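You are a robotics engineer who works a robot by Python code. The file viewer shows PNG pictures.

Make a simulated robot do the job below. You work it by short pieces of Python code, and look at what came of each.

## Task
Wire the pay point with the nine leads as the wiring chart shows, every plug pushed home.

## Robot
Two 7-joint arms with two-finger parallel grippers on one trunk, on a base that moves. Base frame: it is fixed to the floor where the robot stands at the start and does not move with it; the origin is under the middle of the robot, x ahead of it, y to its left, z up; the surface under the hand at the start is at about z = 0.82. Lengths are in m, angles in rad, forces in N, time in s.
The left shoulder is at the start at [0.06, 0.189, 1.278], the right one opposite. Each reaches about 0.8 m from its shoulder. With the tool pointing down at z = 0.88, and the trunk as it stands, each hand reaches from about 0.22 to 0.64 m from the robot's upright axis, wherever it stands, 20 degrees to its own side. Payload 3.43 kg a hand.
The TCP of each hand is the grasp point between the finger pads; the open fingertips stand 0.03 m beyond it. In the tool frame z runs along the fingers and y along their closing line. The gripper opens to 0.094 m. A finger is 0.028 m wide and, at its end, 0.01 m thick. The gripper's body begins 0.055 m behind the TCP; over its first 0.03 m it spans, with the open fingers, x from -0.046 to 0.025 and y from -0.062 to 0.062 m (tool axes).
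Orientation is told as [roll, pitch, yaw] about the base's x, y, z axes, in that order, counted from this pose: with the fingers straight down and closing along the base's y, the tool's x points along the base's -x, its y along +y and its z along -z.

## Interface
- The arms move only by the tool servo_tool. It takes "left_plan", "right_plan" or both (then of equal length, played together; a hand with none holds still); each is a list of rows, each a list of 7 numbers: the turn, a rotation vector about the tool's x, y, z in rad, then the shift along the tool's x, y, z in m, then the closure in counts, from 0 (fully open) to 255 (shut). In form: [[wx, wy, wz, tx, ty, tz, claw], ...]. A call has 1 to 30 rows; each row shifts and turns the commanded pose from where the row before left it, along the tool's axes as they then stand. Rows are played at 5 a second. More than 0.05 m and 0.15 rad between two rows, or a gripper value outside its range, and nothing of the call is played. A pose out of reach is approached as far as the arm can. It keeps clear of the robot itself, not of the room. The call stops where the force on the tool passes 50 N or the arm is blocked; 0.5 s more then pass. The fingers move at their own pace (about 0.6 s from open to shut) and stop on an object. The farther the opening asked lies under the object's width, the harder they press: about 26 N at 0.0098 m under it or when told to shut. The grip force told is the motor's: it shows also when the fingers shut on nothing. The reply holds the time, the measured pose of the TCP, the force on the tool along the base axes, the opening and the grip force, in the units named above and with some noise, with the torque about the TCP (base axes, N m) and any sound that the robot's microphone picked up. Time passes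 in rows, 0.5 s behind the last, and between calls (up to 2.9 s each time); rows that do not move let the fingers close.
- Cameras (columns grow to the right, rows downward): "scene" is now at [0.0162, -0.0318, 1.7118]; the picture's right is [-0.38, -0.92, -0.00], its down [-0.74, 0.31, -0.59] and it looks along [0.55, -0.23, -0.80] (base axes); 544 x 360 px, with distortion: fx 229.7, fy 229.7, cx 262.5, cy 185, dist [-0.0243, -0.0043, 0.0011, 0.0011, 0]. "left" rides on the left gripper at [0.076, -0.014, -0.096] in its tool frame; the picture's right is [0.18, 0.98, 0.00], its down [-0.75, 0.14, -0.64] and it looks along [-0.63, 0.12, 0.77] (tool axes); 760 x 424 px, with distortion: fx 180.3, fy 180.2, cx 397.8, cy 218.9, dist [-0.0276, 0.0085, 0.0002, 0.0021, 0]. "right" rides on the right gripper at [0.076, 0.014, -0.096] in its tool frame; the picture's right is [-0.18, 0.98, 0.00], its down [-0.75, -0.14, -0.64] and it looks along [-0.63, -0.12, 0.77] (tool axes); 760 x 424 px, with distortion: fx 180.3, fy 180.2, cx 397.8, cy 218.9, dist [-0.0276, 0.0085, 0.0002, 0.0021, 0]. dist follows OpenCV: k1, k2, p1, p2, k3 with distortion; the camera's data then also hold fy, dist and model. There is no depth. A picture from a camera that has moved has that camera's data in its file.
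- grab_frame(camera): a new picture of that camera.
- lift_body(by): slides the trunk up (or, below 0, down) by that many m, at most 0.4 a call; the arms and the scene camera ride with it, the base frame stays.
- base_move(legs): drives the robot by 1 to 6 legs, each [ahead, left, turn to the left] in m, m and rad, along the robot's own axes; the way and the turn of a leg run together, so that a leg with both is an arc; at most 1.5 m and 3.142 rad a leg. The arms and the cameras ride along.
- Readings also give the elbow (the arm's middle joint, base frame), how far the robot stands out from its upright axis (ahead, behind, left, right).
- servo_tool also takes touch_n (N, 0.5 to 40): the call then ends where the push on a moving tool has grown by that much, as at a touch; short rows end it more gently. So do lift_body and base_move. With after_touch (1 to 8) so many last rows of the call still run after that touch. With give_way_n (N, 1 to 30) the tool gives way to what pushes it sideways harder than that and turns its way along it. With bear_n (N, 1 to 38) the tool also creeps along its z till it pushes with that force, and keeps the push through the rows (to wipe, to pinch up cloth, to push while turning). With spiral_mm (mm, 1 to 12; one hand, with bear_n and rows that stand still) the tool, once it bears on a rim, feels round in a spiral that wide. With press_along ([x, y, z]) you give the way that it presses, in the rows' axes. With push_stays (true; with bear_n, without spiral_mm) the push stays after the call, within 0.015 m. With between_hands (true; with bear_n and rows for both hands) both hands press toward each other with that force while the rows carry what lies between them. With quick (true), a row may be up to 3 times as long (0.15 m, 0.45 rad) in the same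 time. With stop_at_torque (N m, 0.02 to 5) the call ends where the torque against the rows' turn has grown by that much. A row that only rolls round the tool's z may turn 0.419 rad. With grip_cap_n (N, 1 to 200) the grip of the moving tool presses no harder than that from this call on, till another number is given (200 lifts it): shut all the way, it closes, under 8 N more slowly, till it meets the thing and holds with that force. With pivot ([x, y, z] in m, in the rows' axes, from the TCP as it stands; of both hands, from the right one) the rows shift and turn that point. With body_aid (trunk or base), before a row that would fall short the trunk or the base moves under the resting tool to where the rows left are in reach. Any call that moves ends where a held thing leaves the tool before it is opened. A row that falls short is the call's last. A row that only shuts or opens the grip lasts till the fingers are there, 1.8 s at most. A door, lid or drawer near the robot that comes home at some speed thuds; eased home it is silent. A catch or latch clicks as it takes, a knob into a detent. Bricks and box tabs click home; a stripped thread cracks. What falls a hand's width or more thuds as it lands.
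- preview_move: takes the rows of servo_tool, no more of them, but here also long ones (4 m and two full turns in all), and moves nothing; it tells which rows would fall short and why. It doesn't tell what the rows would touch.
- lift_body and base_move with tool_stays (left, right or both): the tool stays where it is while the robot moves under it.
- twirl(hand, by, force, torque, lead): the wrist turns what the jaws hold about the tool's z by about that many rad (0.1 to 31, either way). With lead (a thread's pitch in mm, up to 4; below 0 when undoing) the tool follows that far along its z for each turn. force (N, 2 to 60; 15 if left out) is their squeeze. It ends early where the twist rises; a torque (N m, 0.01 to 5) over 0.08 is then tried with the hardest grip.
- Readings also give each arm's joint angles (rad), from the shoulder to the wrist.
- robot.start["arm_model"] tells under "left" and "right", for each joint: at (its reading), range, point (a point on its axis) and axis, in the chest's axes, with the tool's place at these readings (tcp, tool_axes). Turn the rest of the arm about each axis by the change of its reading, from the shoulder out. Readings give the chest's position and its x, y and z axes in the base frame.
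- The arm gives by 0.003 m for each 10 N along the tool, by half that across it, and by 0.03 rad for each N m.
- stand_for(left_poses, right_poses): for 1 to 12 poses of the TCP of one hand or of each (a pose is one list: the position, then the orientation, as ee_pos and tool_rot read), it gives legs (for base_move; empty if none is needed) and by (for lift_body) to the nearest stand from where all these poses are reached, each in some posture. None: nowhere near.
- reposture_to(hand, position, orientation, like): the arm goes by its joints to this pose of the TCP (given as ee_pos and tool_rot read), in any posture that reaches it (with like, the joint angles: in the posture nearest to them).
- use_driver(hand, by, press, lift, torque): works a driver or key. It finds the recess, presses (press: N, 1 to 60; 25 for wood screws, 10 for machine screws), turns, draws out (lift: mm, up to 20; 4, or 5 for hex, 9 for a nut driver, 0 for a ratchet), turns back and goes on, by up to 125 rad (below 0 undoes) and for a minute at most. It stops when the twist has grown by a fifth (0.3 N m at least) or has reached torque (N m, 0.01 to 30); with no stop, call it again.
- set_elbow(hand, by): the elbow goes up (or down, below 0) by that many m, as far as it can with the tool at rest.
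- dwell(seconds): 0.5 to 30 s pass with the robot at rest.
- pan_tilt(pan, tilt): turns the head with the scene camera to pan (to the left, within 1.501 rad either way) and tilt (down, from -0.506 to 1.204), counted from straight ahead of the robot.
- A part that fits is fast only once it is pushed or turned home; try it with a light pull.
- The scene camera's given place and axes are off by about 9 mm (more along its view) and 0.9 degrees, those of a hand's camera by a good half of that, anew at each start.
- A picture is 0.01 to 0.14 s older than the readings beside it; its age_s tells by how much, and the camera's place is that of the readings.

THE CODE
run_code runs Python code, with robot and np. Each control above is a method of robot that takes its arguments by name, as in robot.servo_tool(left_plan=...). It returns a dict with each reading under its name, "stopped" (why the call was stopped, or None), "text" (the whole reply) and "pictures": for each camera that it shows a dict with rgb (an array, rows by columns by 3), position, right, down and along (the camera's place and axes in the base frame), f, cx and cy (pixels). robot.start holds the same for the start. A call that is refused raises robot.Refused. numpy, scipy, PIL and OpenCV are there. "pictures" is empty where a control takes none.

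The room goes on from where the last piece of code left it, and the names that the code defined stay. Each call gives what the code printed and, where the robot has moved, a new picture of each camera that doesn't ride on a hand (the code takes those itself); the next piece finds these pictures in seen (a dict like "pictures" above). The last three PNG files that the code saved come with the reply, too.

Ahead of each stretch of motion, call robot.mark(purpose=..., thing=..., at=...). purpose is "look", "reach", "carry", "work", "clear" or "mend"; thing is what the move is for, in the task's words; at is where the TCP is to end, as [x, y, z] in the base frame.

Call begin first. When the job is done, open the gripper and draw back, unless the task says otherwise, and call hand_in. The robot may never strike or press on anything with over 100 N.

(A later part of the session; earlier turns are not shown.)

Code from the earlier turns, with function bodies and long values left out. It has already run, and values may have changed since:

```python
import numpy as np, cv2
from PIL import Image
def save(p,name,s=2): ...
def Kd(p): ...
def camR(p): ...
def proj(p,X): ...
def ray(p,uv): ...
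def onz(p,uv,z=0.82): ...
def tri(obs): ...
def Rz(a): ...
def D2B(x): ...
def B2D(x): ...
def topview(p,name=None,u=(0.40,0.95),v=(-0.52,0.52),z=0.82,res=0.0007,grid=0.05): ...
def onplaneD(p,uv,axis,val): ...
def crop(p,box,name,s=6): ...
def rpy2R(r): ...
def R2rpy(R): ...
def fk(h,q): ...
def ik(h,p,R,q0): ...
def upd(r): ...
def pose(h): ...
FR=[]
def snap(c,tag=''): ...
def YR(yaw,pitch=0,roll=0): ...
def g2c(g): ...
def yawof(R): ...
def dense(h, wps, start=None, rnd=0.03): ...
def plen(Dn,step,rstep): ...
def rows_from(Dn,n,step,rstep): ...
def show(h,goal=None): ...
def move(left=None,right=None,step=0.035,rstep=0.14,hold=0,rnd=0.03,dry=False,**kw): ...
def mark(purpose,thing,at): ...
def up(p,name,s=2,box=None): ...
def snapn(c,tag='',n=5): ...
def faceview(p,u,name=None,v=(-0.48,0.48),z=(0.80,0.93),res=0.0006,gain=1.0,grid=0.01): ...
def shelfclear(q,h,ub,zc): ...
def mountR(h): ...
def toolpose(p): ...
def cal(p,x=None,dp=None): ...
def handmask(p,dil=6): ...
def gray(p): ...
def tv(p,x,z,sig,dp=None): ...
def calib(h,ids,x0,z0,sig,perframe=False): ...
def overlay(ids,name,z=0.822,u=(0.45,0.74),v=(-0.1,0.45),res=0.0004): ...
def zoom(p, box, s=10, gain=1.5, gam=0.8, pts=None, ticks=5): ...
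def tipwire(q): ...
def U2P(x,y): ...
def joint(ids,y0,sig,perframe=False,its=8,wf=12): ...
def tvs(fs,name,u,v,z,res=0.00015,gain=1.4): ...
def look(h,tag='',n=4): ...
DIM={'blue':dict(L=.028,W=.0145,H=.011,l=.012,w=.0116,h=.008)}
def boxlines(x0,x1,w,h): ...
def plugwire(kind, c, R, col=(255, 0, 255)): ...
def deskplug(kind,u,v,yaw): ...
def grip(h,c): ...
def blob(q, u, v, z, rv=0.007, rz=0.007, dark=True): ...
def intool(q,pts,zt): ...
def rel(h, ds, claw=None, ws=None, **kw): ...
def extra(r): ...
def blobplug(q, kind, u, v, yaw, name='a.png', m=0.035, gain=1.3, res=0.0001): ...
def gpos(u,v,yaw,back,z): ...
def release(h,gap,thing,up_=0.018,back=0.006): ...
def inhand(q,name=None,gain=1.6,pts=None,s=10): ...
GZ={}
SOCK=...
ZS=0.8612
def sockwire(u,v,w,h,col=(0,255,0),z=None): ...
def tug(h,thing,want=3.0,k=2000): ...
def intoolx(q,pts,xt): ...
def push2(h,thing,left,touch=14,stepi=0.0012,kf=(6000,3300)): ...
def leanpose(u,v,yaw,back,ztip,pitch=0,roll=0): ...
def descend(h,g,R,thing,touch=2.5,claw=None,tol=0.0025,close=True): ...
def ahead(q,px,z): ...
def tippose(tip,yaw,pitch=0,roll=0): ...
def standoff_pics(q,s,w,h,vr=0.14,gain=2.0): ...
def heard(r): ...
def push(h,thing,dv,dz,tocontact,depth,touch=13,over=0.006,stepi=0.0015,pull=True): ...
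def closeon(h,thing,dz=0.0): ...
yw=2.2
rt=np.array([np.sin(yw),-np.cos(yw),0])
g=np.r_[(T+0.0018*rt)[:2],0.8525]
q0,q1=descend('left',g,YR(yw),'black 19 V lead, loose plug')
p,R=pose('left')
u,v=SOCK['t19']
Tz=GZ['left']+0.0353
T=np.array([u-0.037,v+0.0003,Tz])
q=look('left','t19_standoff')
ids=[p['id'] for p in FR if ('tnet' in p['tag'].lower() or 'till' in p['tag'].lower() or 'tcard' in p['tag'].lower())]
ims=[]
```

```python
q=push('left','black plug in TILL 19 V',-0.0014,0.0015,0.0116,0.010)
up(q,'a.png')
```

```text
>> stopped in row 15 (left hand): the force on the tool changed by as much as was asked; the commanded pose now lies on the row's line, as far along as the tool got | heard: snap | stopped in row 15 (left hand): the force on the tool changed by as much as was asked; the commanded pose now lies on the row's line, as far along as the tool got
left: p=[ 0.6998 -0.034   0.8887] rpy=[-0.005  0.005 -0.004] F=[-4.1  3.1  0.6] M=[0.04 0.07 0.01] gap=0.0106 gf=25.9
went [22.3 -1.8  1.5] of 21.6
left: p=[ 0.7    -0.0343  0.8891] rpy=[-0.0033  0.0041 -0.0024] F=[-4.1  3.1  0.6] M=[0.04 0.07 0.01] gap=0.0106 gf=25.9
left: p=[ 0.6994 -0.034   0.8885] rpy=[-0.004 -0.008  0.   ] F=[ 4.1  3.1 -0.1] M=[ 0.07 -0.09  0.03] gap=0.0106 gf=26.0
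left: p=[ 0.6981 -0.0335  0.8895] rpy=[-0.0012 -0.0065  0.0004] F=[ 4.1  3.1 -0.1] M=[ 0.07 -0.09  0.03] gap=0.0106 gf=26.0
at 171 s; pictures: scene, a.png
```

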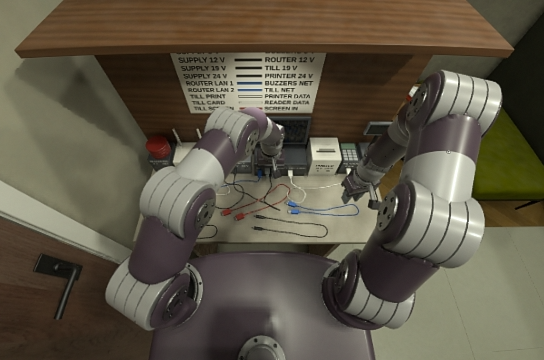

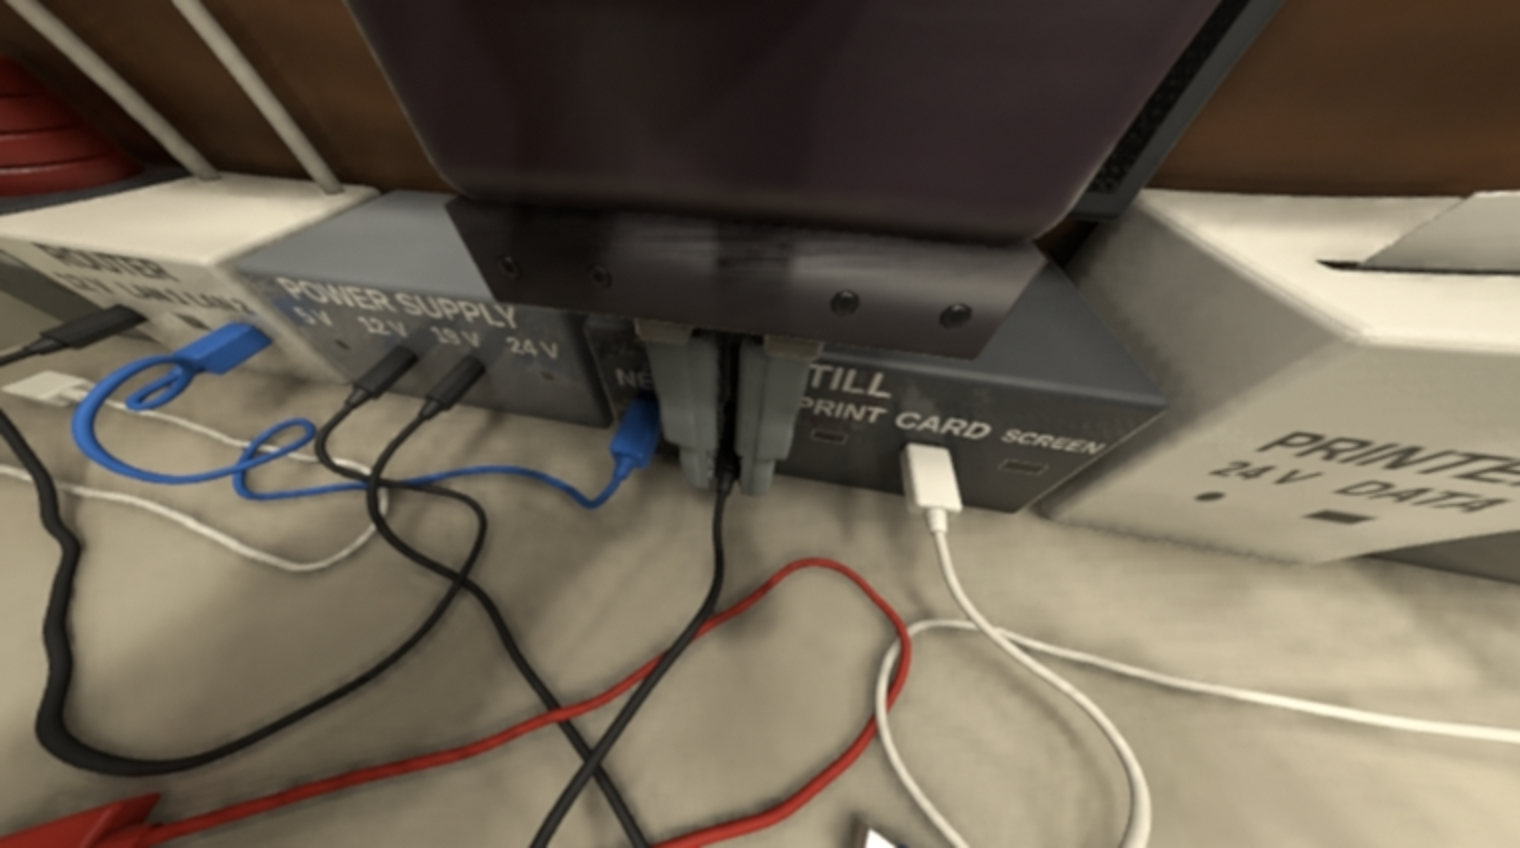

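```python
qs=snapn('scene',n=6); qr=look('right','before red')
im=topview(qs,None,u=(0.42,0.72),v=(-0.42,0.26),z=0.825,res=0.00045,grid=0.02); Image.fromarray(np.clip(im*1.2,0,255).astype(np.uint8)).save('a.png')
qq=cal(FR[[p['id'] for p in FR if p['tag']=='t19_standoff'][-1]])
im=topview(qq,None,u=(0.50,0.76),v=(-0.20,0.46),z=0.826,res=0.00042,grid=0.02); Image.fromarray(np.clip(im*1.2,0,255).astype(np.uint8)).save('b.png')
Image.fromarray(zoom(qr,(0,130,300,400),s=4,gain=1.3)).save('c.png')
```

```text
at 171 s; pictures: a.png, b.png, c.png
```

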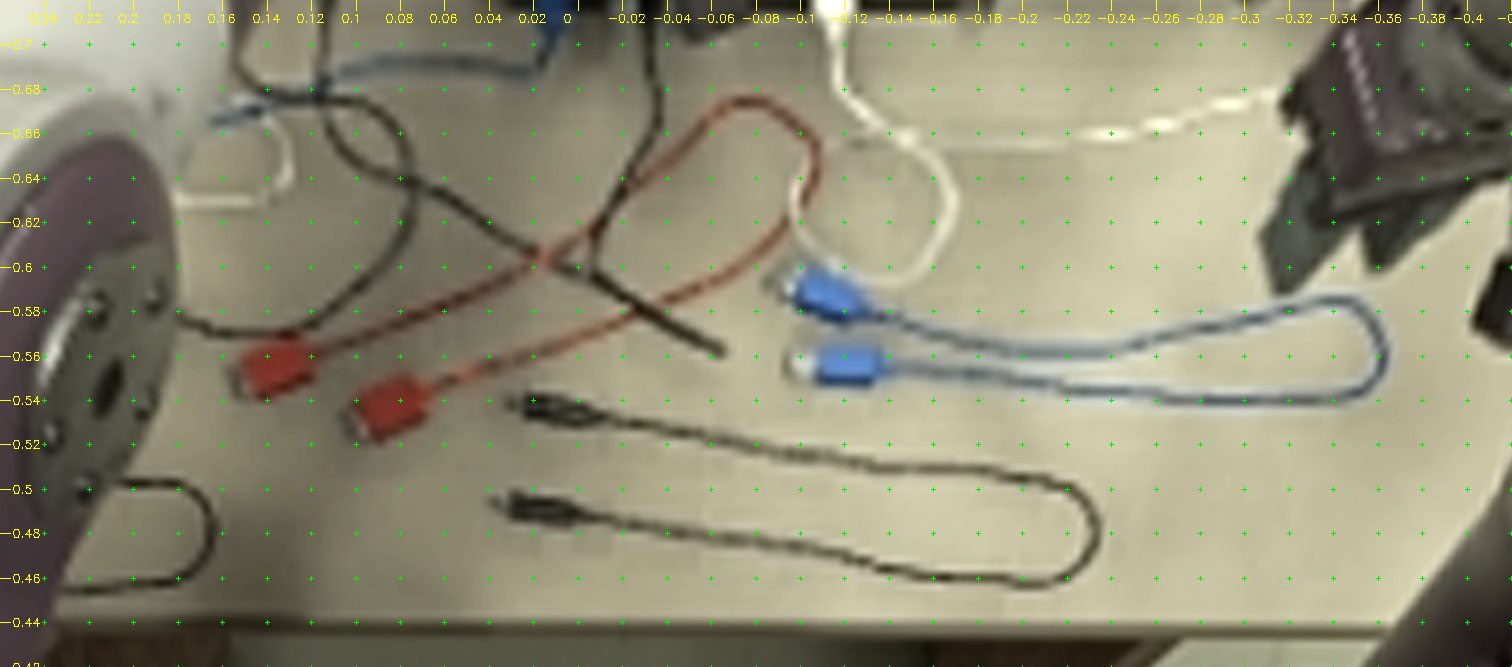

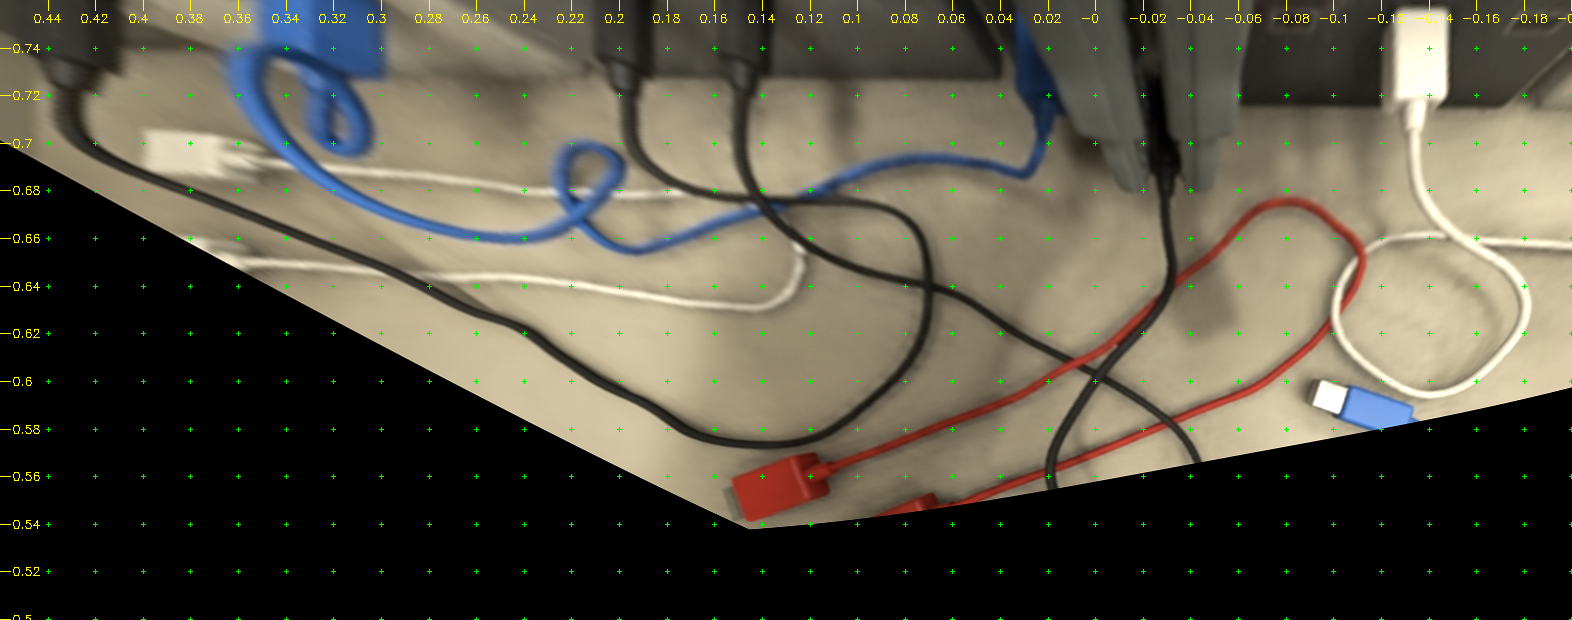

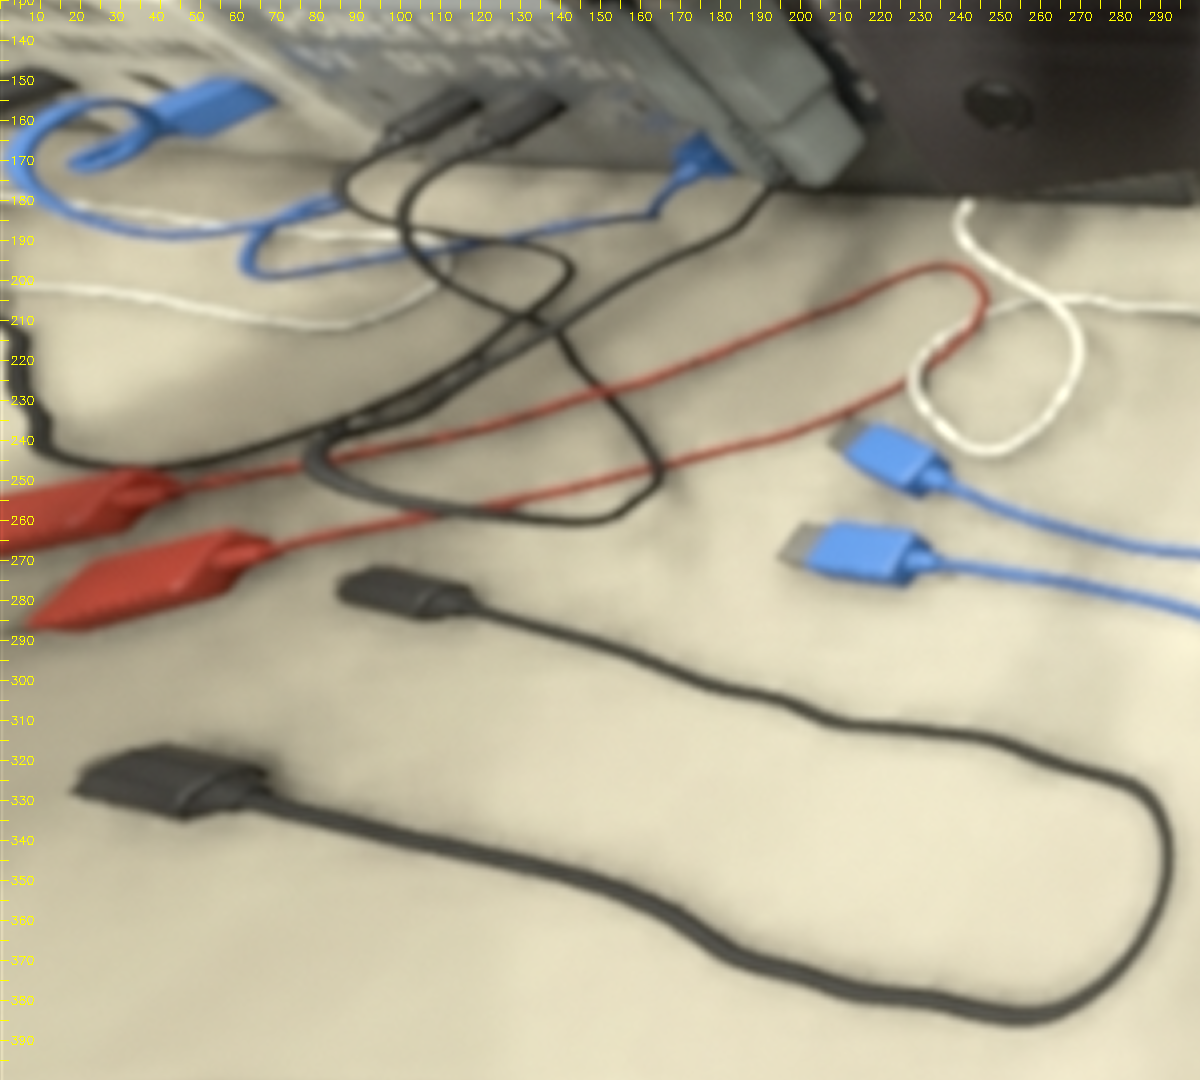

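```python
yw=1.92; cR=g2c(0.027); g=gpos(0.556,0.132,yw,0.006,0.8525)
WR=[([0.56,-0.15,0.955],YR(0.8),cR),([0.558,0.07,0.945],YR(1.7),cR),(g+[0,0,0.05],YR(yw),cR),(g+[0,0,0.028],YR(yw),cR)]
P_=robot.preview_move(right_plan=rows_from(dense('right',WR,rnd=0.02),20,0.03,0.14)); print(P_['text'])
```

```text
right hand would fall short: row 14, 15, 16, 17, 18 (row 14: the arm would meet the other arm; short by 0.025 m and 0.105 rad; the last pose is in reach with the trunk moved by 0.15 m; with body_aid the robot looks for a place from which the rows are in reach)
at 171 s; pictures: scene
```

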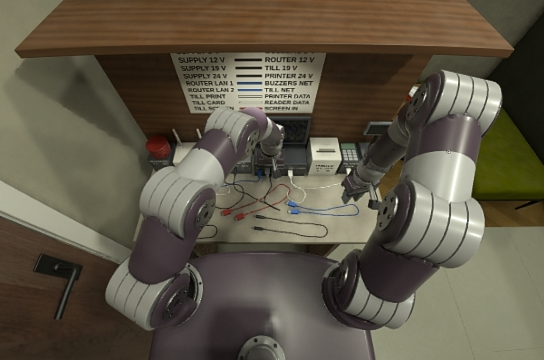

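```python
p,R=pose('left'); cL=g2c(0.0235)
WL=[(p+[-0.002,0,0.018],R,cL),([0.675,0.0,0.945],YR(0.1),cL),([0.635,0.25,0.95],YR(1.0),cL),([0.635,0.345,0.935],YR(1.45),cL)]
move(left=WL,right=WR,step=0.03,rnd=0.015,dry=True)
```

```text
18 rows
every row is in reach
at 171 s; pictures: scene
```

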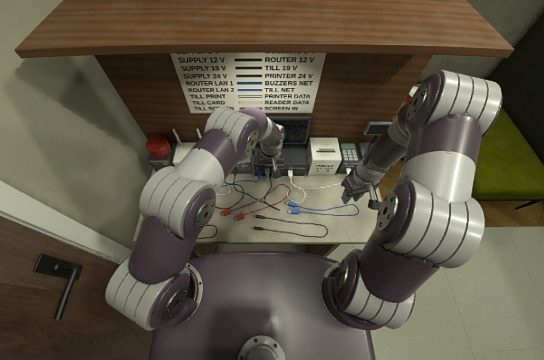

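```python
w0=release('left',0.0185,'black plug in TILL 19 V',up_=0.02)
WL=w0+WL[1:]
mark('reach','red lead, far plug',g)
r=move(left=WL,right=WR,step=0.03,rnd=0.012)
qr=look('right','red far hover'); ql=look('left','grey hover'); show('right'); show('left')
blobplug(qr,'hdmi',0.556,0.132,yw,'a.png',m=0.035,res=0.0001,gain=1.3)
up(qr,'b.png'); up(ql,'c.png')
```

```text
left: p=[0.6366 0.3443 0.9349] rpy=[0.007 0.005 1.445] F=[ 0.6  0.5 -0.5] M=[ 0.   -0.01  0.02] gap=0.0229 gf=0.2 err_mm=[ 1.6 -0.7 -0.1]
right: p=[0.5582 0.1255 0.8797] rpy=[-0.004  0.001  1.919] F=[ 0.5  0.5 -0.8] M=[ 0.02 -0.03 -0.02] gap=0.0282 gf=0.1 err_mm=[ 0.1 -0.9 -0.8]
right: p=[0.5574 0.1247 0.8811] rpy=[-0.0025  0.0019  1.9176] F=[ 0.5  0.5 -0.8] M=[ 0.02 -0.03 -0.02] gap=0.0282 gf=0.1
left: p=[0.6357 0.3444 0.9348] rpy=[0.0054 0.0044 1.4418] F=[ 0.6  0.5 -0.5] M=[ 0.   -0.01  0.02] gap=0.0229 gf=0.2
at 177 s; pictures: scene, a.png, b.png, c.png
```

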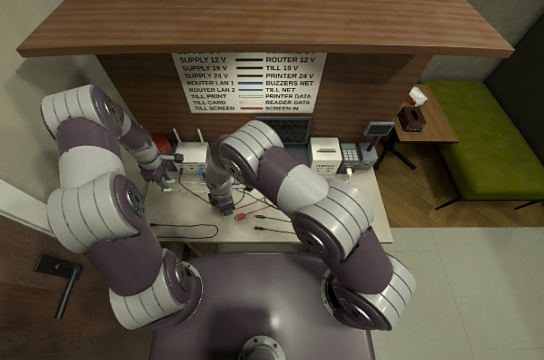

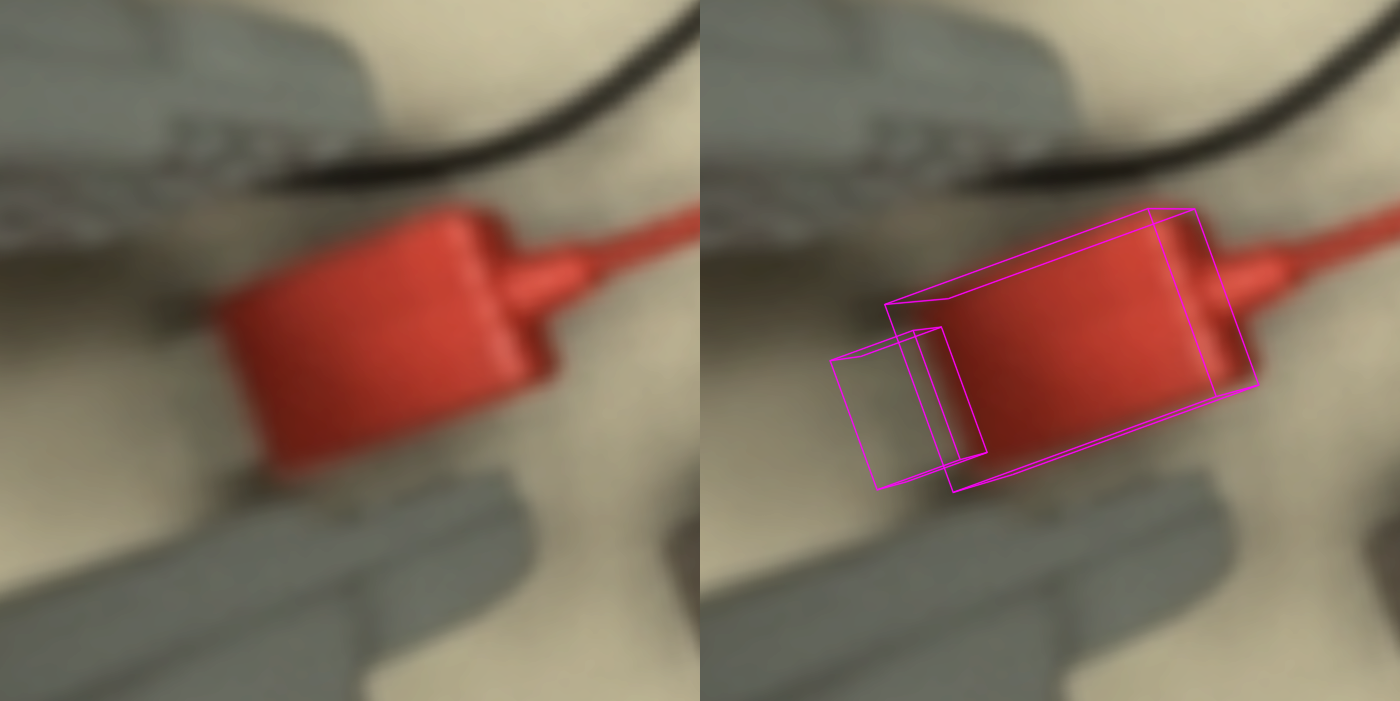

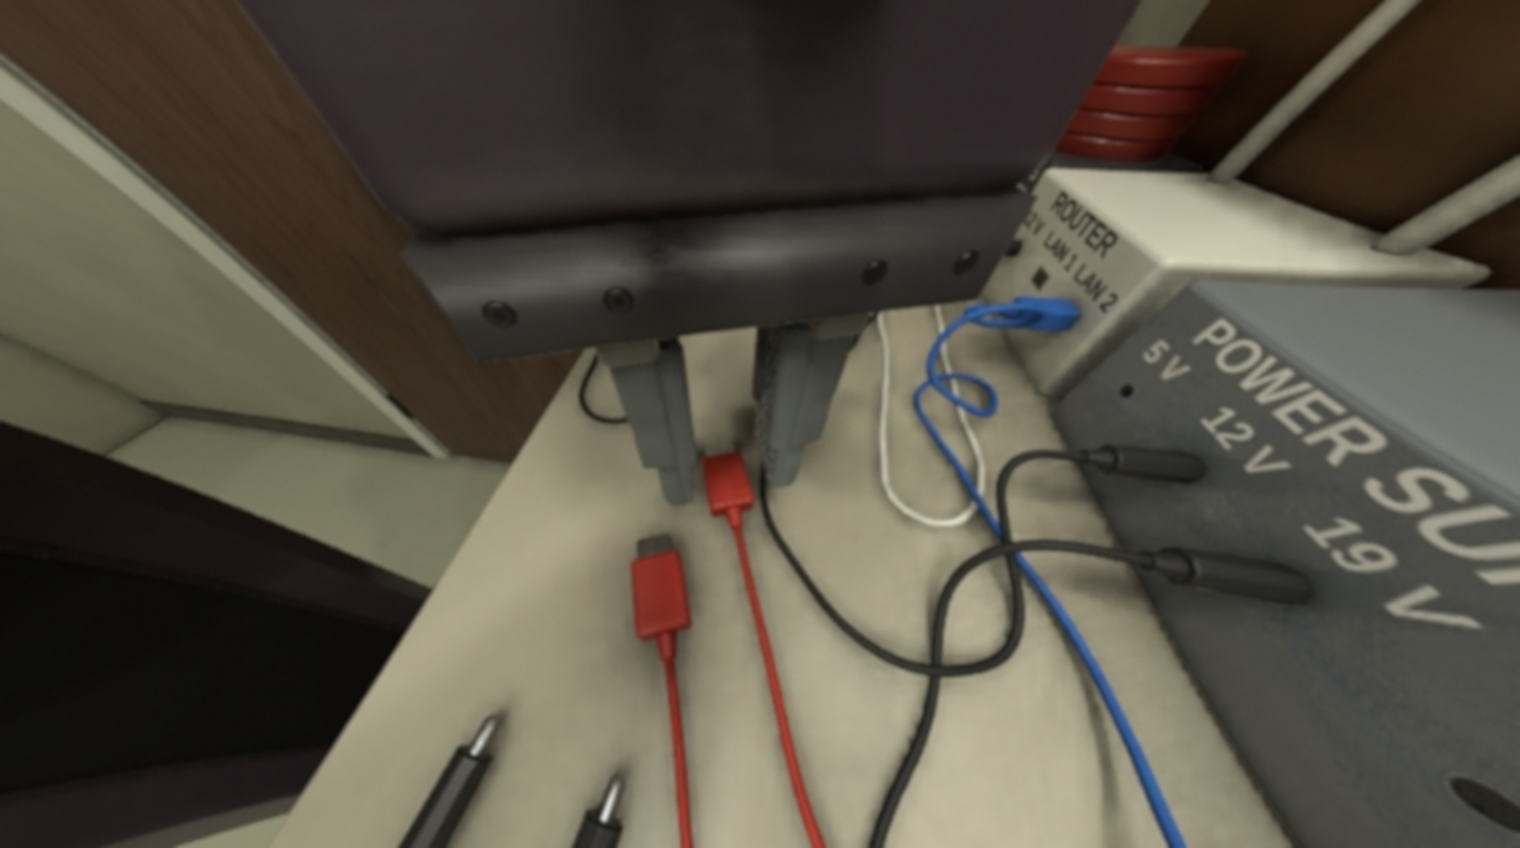

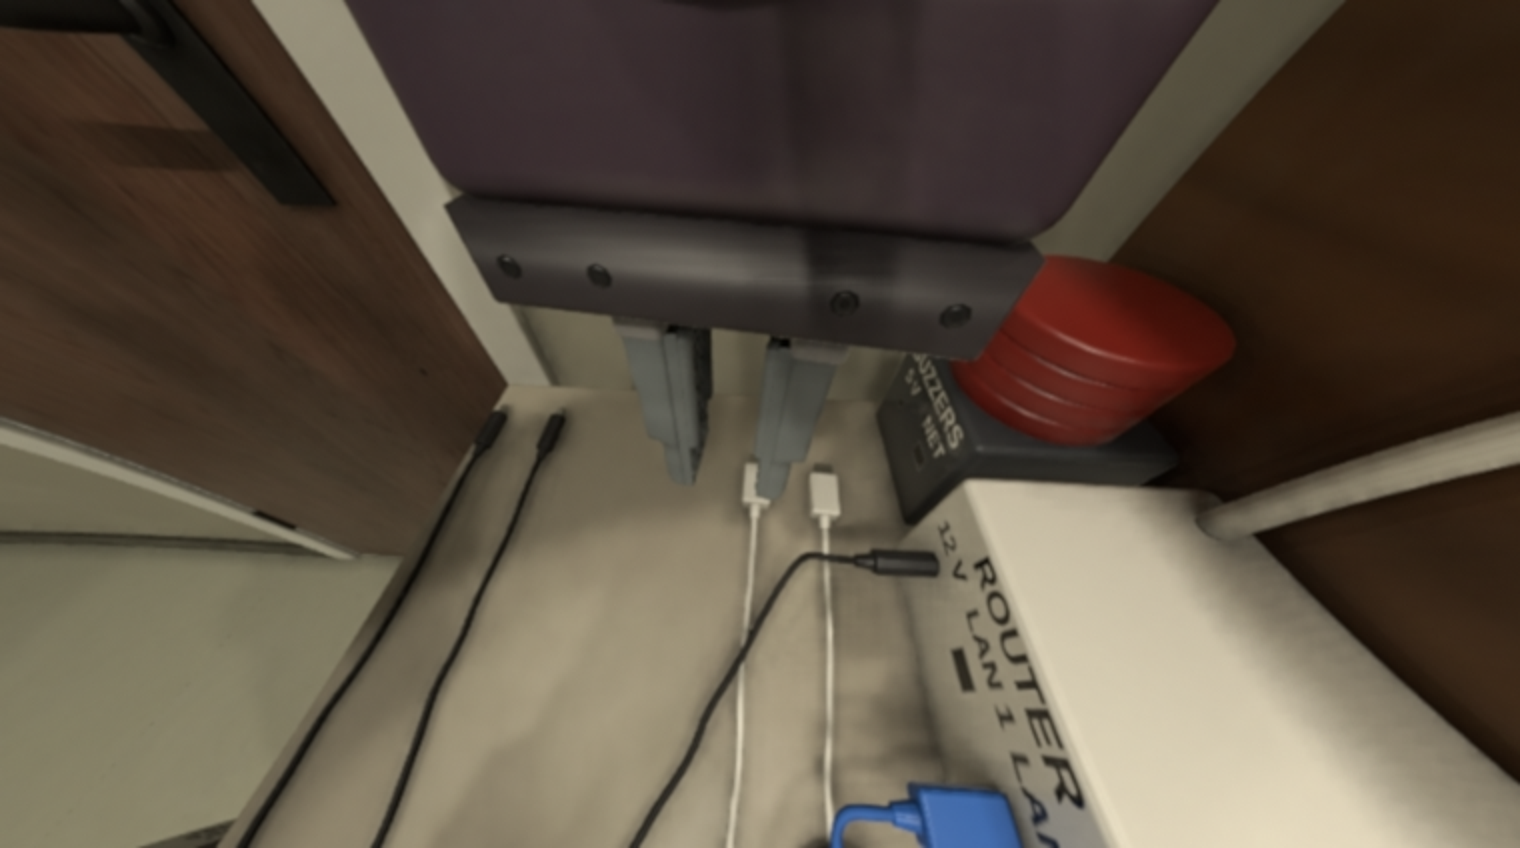

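```python
DIM['hdmi'].update(L=0.026,W=0.019,H=0.010)
T=B2D(qr['T']); g=np.array([T[0]+0.0014,T[1]+0.0,0.8528])
q0,q1=descend('right',g,YR(1.91),'red lead, far plug')
Image.fromarray(np.hstack([inhand(q0,gain=1.4),inhand(q1,gain=1.4)])).save('a.png')
```

```text
>> stopped in row 7 (right hand): the force on the tool changed by as much as was asked; the commanded pose now lies on the row's line, as far along as the tool got | stopped in row 7 (right hand): the force on the tool changed by as much as was asked; the commanded pose now lies on the row's line, as far along as the tool got
right: p=[0.5618 0.1252 0.8542] rpy=[-0.001  0.005  1.909] F=[0.6 0.6 0.1] M=[-0.04  0.02 -0.02] gap=0.0282 gf=0.1 err_mm=[2.9 0.6 1.4]
right: p=[0.5601 0.1252 0.8541] rpy=[-0.0017  0.0037  1.908 ] F=[0.6 0.6 0.1] M=[-0.04  0.02 -0.02] gap=0.0282 gf=0.1
right: p=[0.5617 0.1252 0.8543] rpy=[0.    0.005 1.909] F=[-0.4 -0.1  0.5] M=[ 0.01 -0.02 -0.01] gap=0.0189 gf=25.0
right: p=[0.5601 0.1251 0.8542] rpy=[-0.0006  0.0043  1.908 ] F=[-0.4 -0.1  0.5] M=[ 0.01 -0.02 -0.01] gap=0.0189 gf=25.0
grasp z 0.8542064432967721 goal 0.8528
at 180 s; pictures: scene, a.png
```

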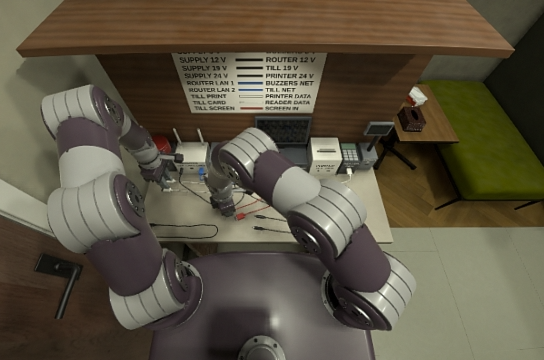

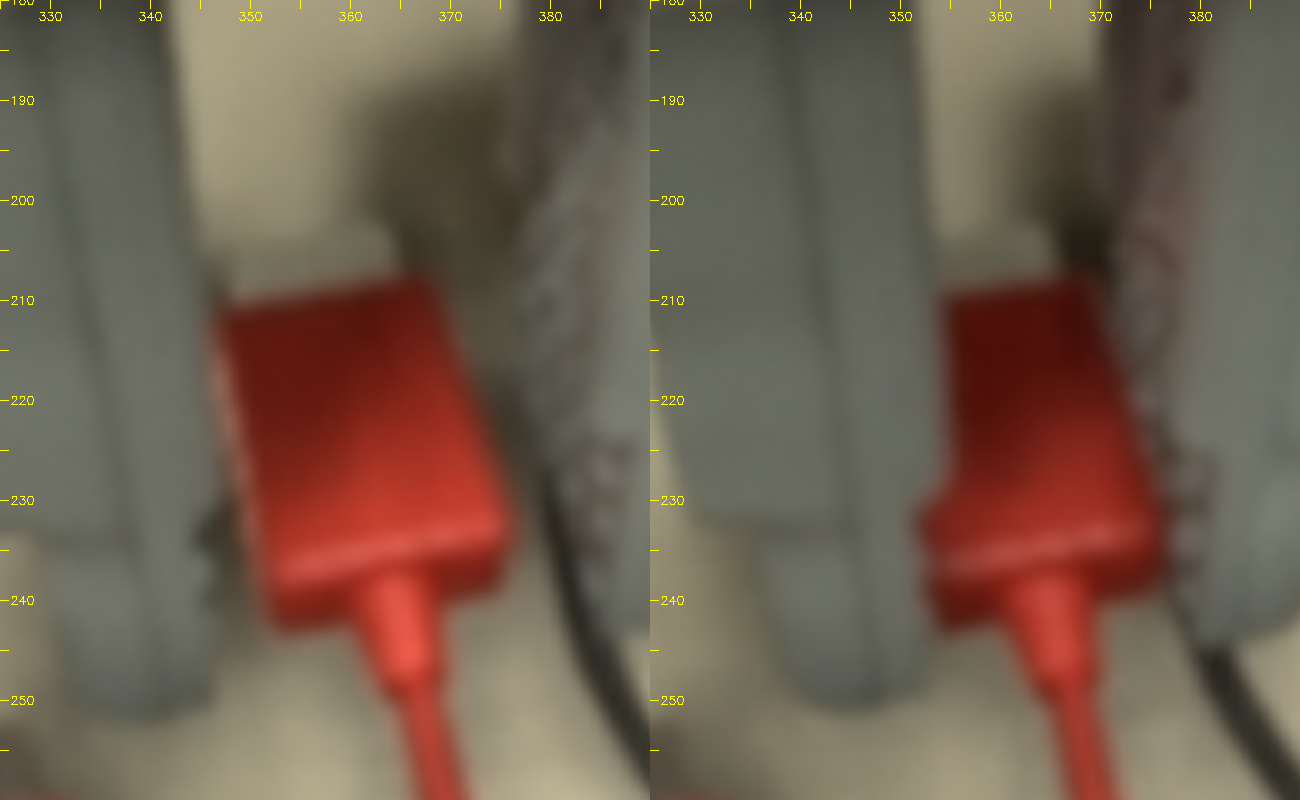

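```python
def byt(t): return cal(FR[[p['id'] for p in FR if p['tag']==t][-1]])
qa=byt('t19_standoff'); qb=byt('black plug in TILL 19 V done')
print(B2D(onz(qa,[U2P(639,116),U2P(650,147),U2P(565,86),U2P(655,115)],0.93)))
print(B2D(onz(qb,[U2P(660,132.5),U2P(678,171),U2P(571,96),U2P(684,131)],0.93)))
X,e=tri([(qa,U2P(699,83)),(qb,U2P(739,96))]); print('paper top',B2D(X),e)
X,e=tri([(qa,U2P(650,147)),(qb,U2P(678,171))]); print('printer corner',B2D(X),e)
qc=byt('tcard_standoff'); up(qc,'a.png')
```

```text
[[ 0.7681 -0.2208  0.93  ]
 [ 0.7207 -0.1932  0.93  ]
 [ 0.835  -0.2059  0.93  ]
 [ 0.7714 -0.2324  0.93  ]]
[[ 0.7662 -0.22    0.93  ]
 [ 0.7202 -0.1927  0.93  ]
 [ 0.8337 -0.2036  0.93  ]
 [ 0.7701 -0.2347  0.93  ]]
paper top [ 0.7556 -0.215   0.9522] [array([-1.1,  0.6]), array([ 1.4, -0.6])]
printer corner [ 0.7195 -0.1917  0.9305] [array([ 0.2, -0.1]), array([-0.3,  0.1])]
at 180 s; pictures: a.png
```

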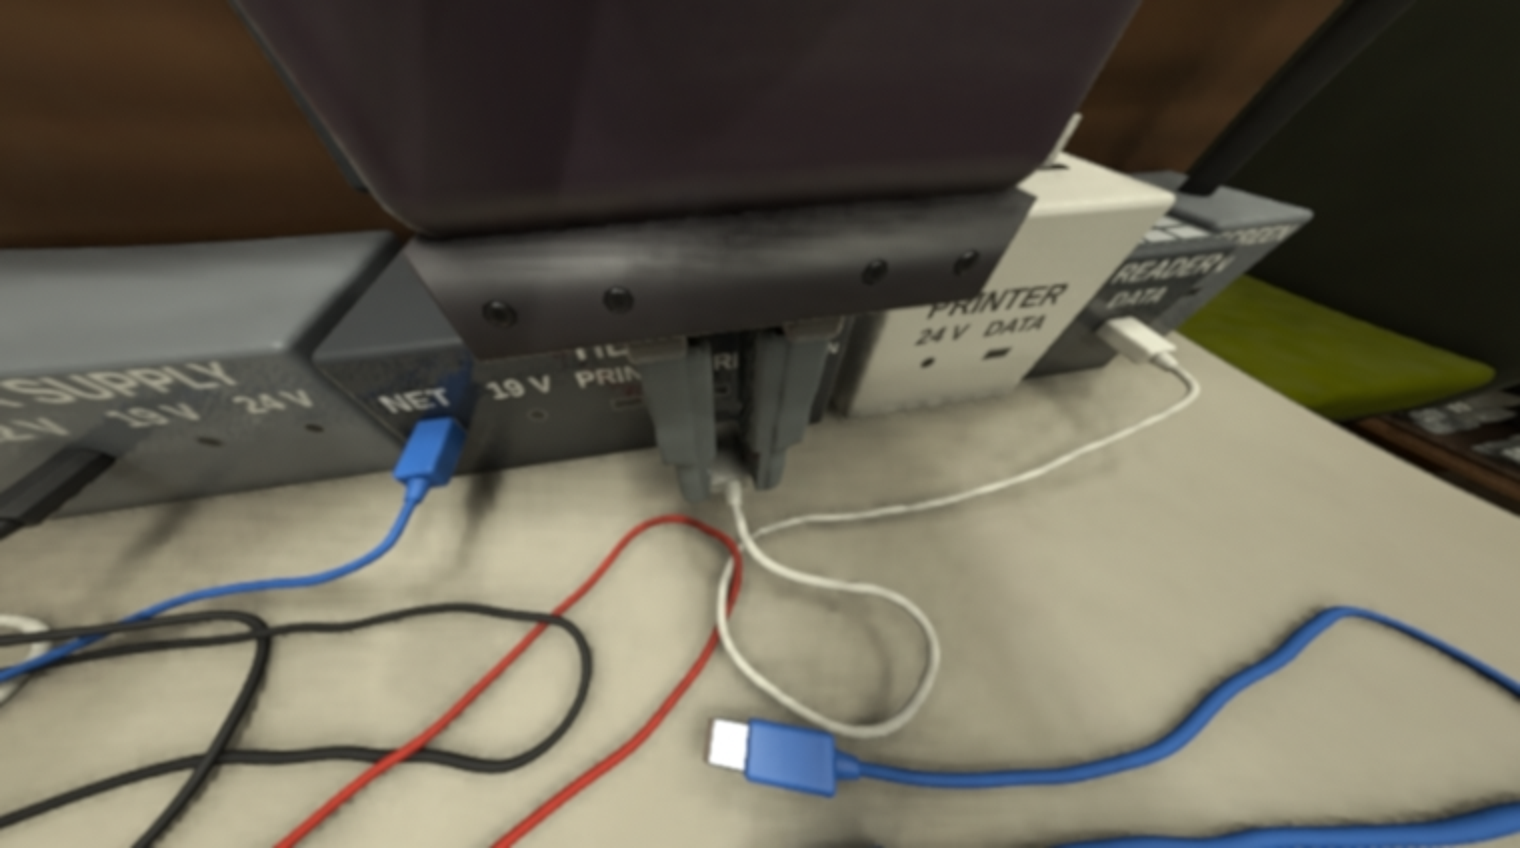

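```python
p,R=pose('right'); u,v=SOCK['tscreen']; Tz=GZ['right']+0.0358; T=np.array([u-0.037,v,Tz])
mark('carry','red lead to TILL SCREEN',T)
r=move(right=[(p+[-0.003,-0.002,0.05],R,255),([0.60,0.03,0.935],YR(1.25),255),([0.635,-0.10,0.928],YR(0.35),255),([T[0]-0.024,T[1],Tz+0.008],YR(0),255),([T[0]-0.012,T[1],Tz],YR(0),255),(T,YR(0),255)],step=0.025,rnd=0.012)
q=look('right','tscreen_standoff'); show('right')
standoff_pics(q,'tscreen',0.0145,0.005,vr=0.13,gain=2.0)
```

```text
right: p=[ 0.6822 -0.1547  0.8871] rpy=[0.008 0.    0.004] F=[ 0.   0.2 -0.3] M=[0.03 0.01 0.  ] gap=0.0191 gf=25.2 err_mm=[ 1.2 -1.7 -2.9]
right: p=[ 0.6817 -0.1532  0.887 ] rpy=[ 0.0094 -0.      0.0017] F=[ 0.   0.2 -0.3] M=[0.03 0.01 0.  ] gap=0.0191 gf=25.2
at 184 s; pictures: scene, a.png, b.png, c.png
```

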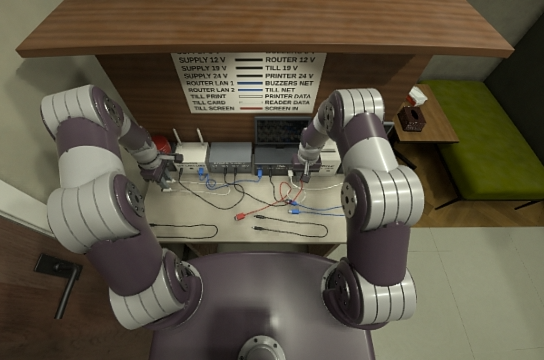

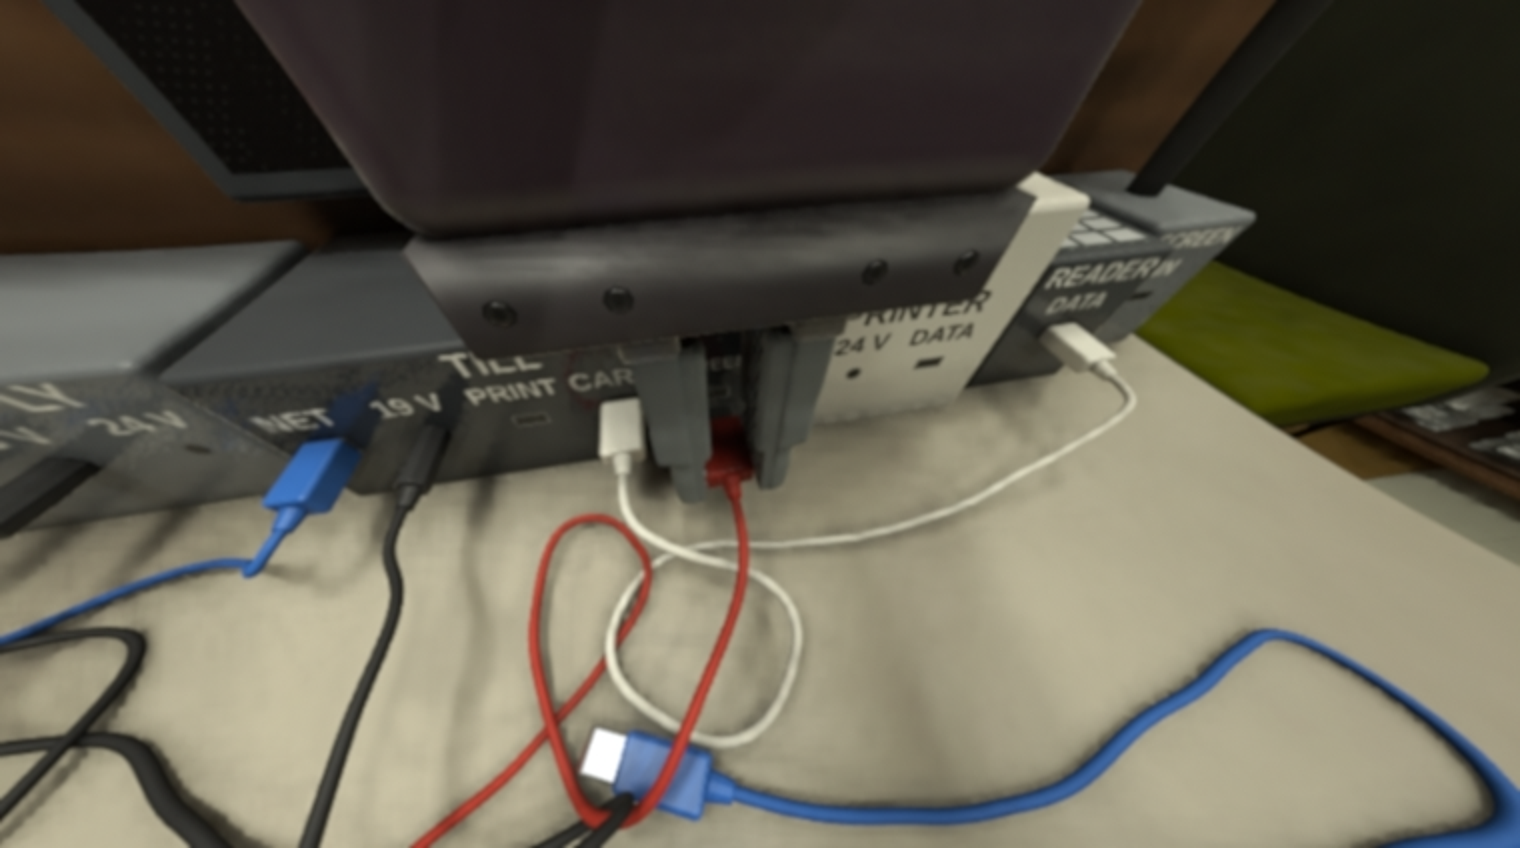

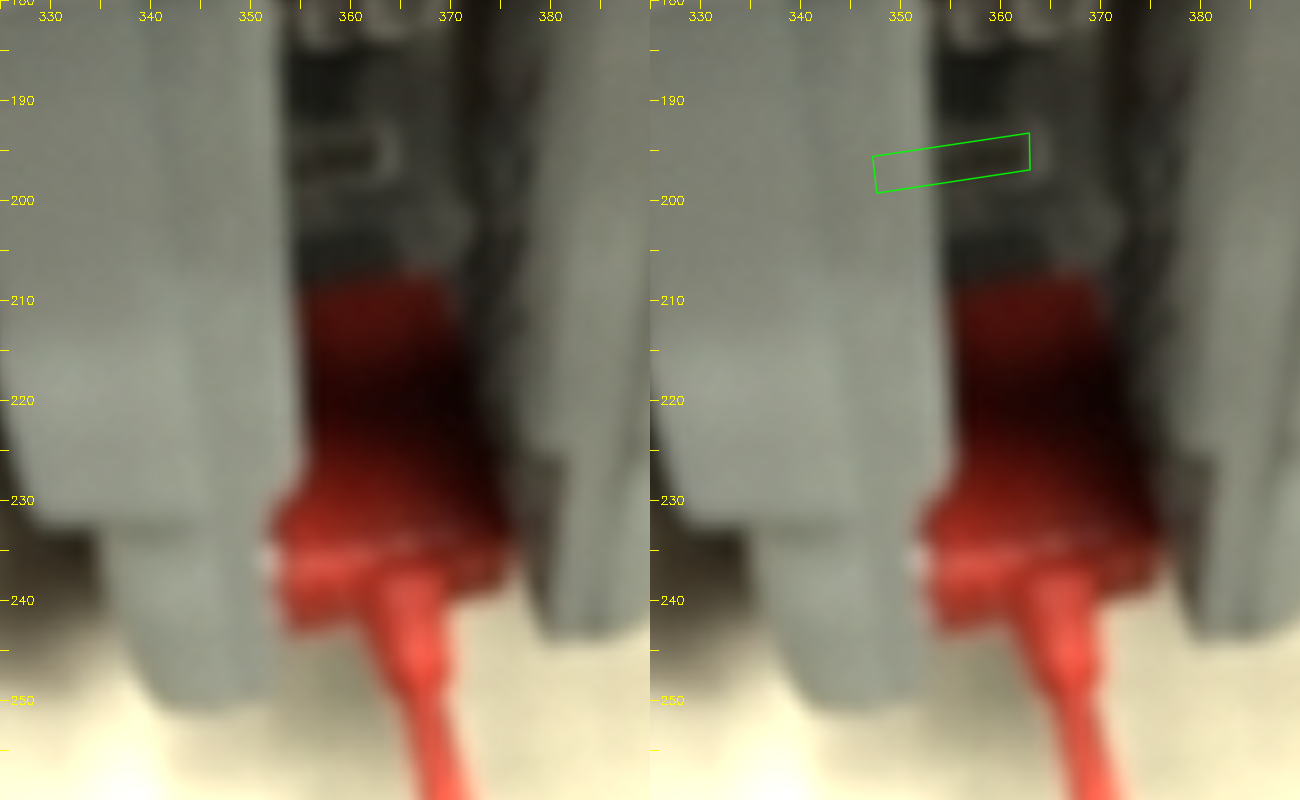

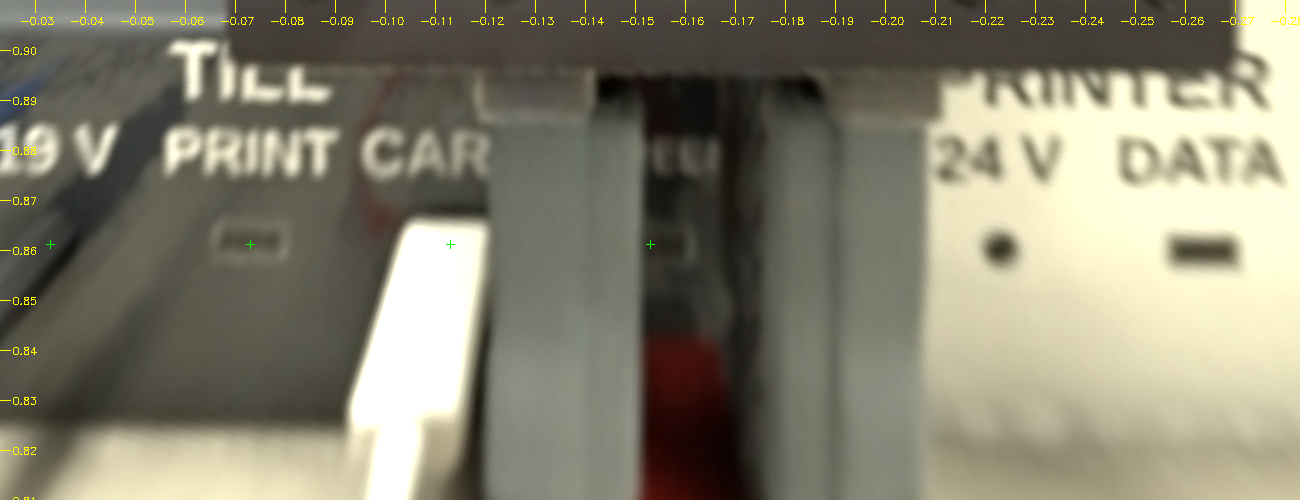

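```python
def redprof(q,x0,x1,y0=196,y1=256):
    im=q['f32'][::-1,::-1]; a=im[y0:y1,x0:x1].mean(1); return (a[:,0]-a[:,1])/(a.sum(1)+1)
for qq in (q0,q1,q):
    pr=redprof(qq,358,364); print(np.round(pr[8:18],2), '|', np.round(redprof(qq,354,358)[42:52],2))
Image.fromarray(np.hstack([zoom(q1,(345,195,385,260),s=14,gain=2.0,gam=0.6),zoom(q,(345,195,385,260),s=14,gain=2.0,gam=0.6)])).save('a.png')
```

```text
[0.02 0.02 0.02 0.05 0.11 0.22 0.39 0.49 0.52 0.53] | [0.39 0.45 0.47 0.45 0.35 0.19 0.09 0.04 0.02 0.02]
[0.01 0.01 0.02 0.04 0.1  0.23 0.43 0.54 0.57 0.58] | [0.39 0.45 0.45 0.41 0.3  0.15 0.07 0.03 0.02 0.02]
[-0.    0.01  0.04  0.13  0.26  0.4   0.49  0.53  0.54  0.55] | [0.36 0.39 0.38 0.33 0.26 0.16 0.08 0.04 0.02 0.02]
at 184 s; pictures: a.png
```

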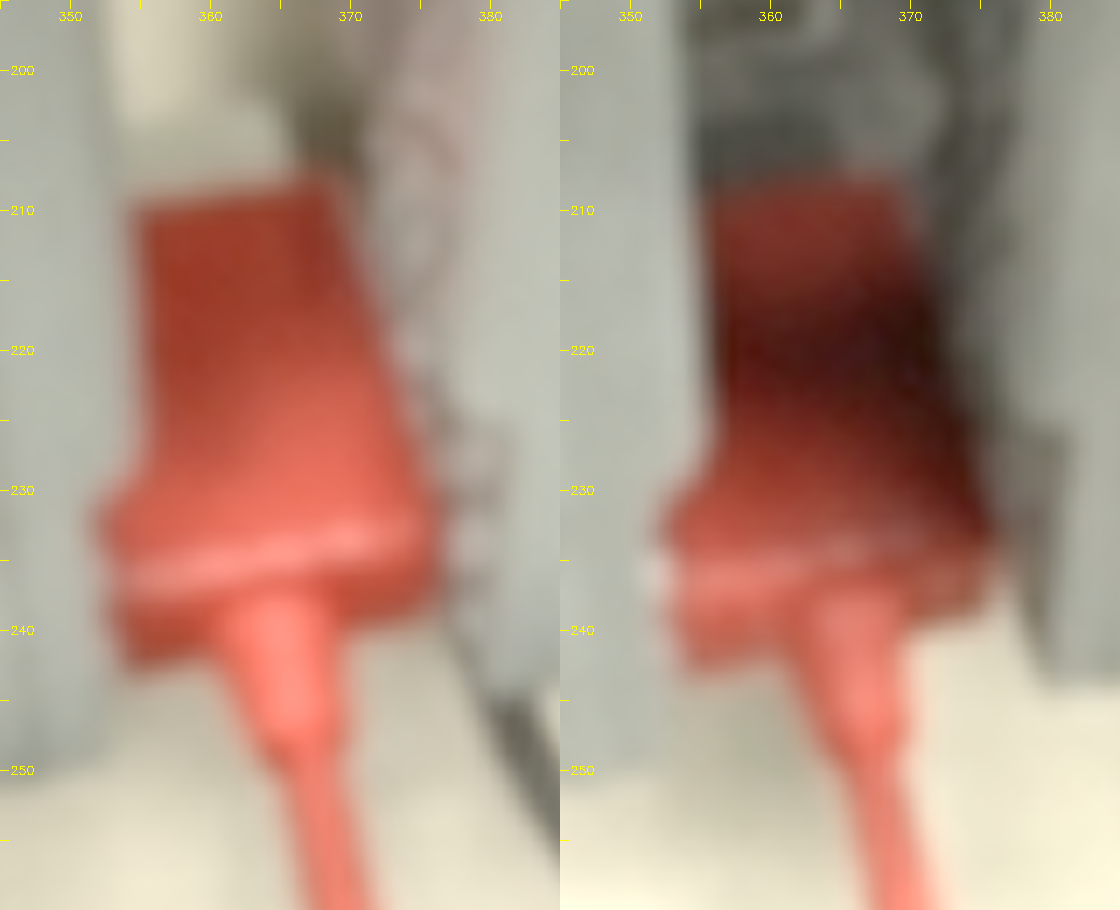

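```python
q=push('right','red plug in TILL SCREEN',0.0,0.0028,0.0088,0.009)
up(q,'a.png')
```

```text
>> stopped in row 10 (right hand): the force on the tool changed by as much as was asked; the commanded pose now lies on the row's line, as far along as the tool got | stopped in row 10 (right hand): the force on the tool changed by as much as was asked; the commanded pose now lies on the row's line, as far along as the tool got
right: p=[ 0.6901 -0.1521  0.8904] rpy=[0.006 0.018 0.007] F=[-3.4 -1.3 -1.1] M=[-0.01  0.08 -0.01] gap=0.0191 gf=26.5
went [8.4 1.2 3.4] of 17.8
right: p=[ 0.6906 -0.1519  0.8899] rpy=[0.0054 0.0188 0.0054] F=[-3.4 -1.3 -1.1] M=[-0.01  0.08 -0.01] gap=0.0191 gf=26.5
at 186 s; pictures: scene, a.png
```

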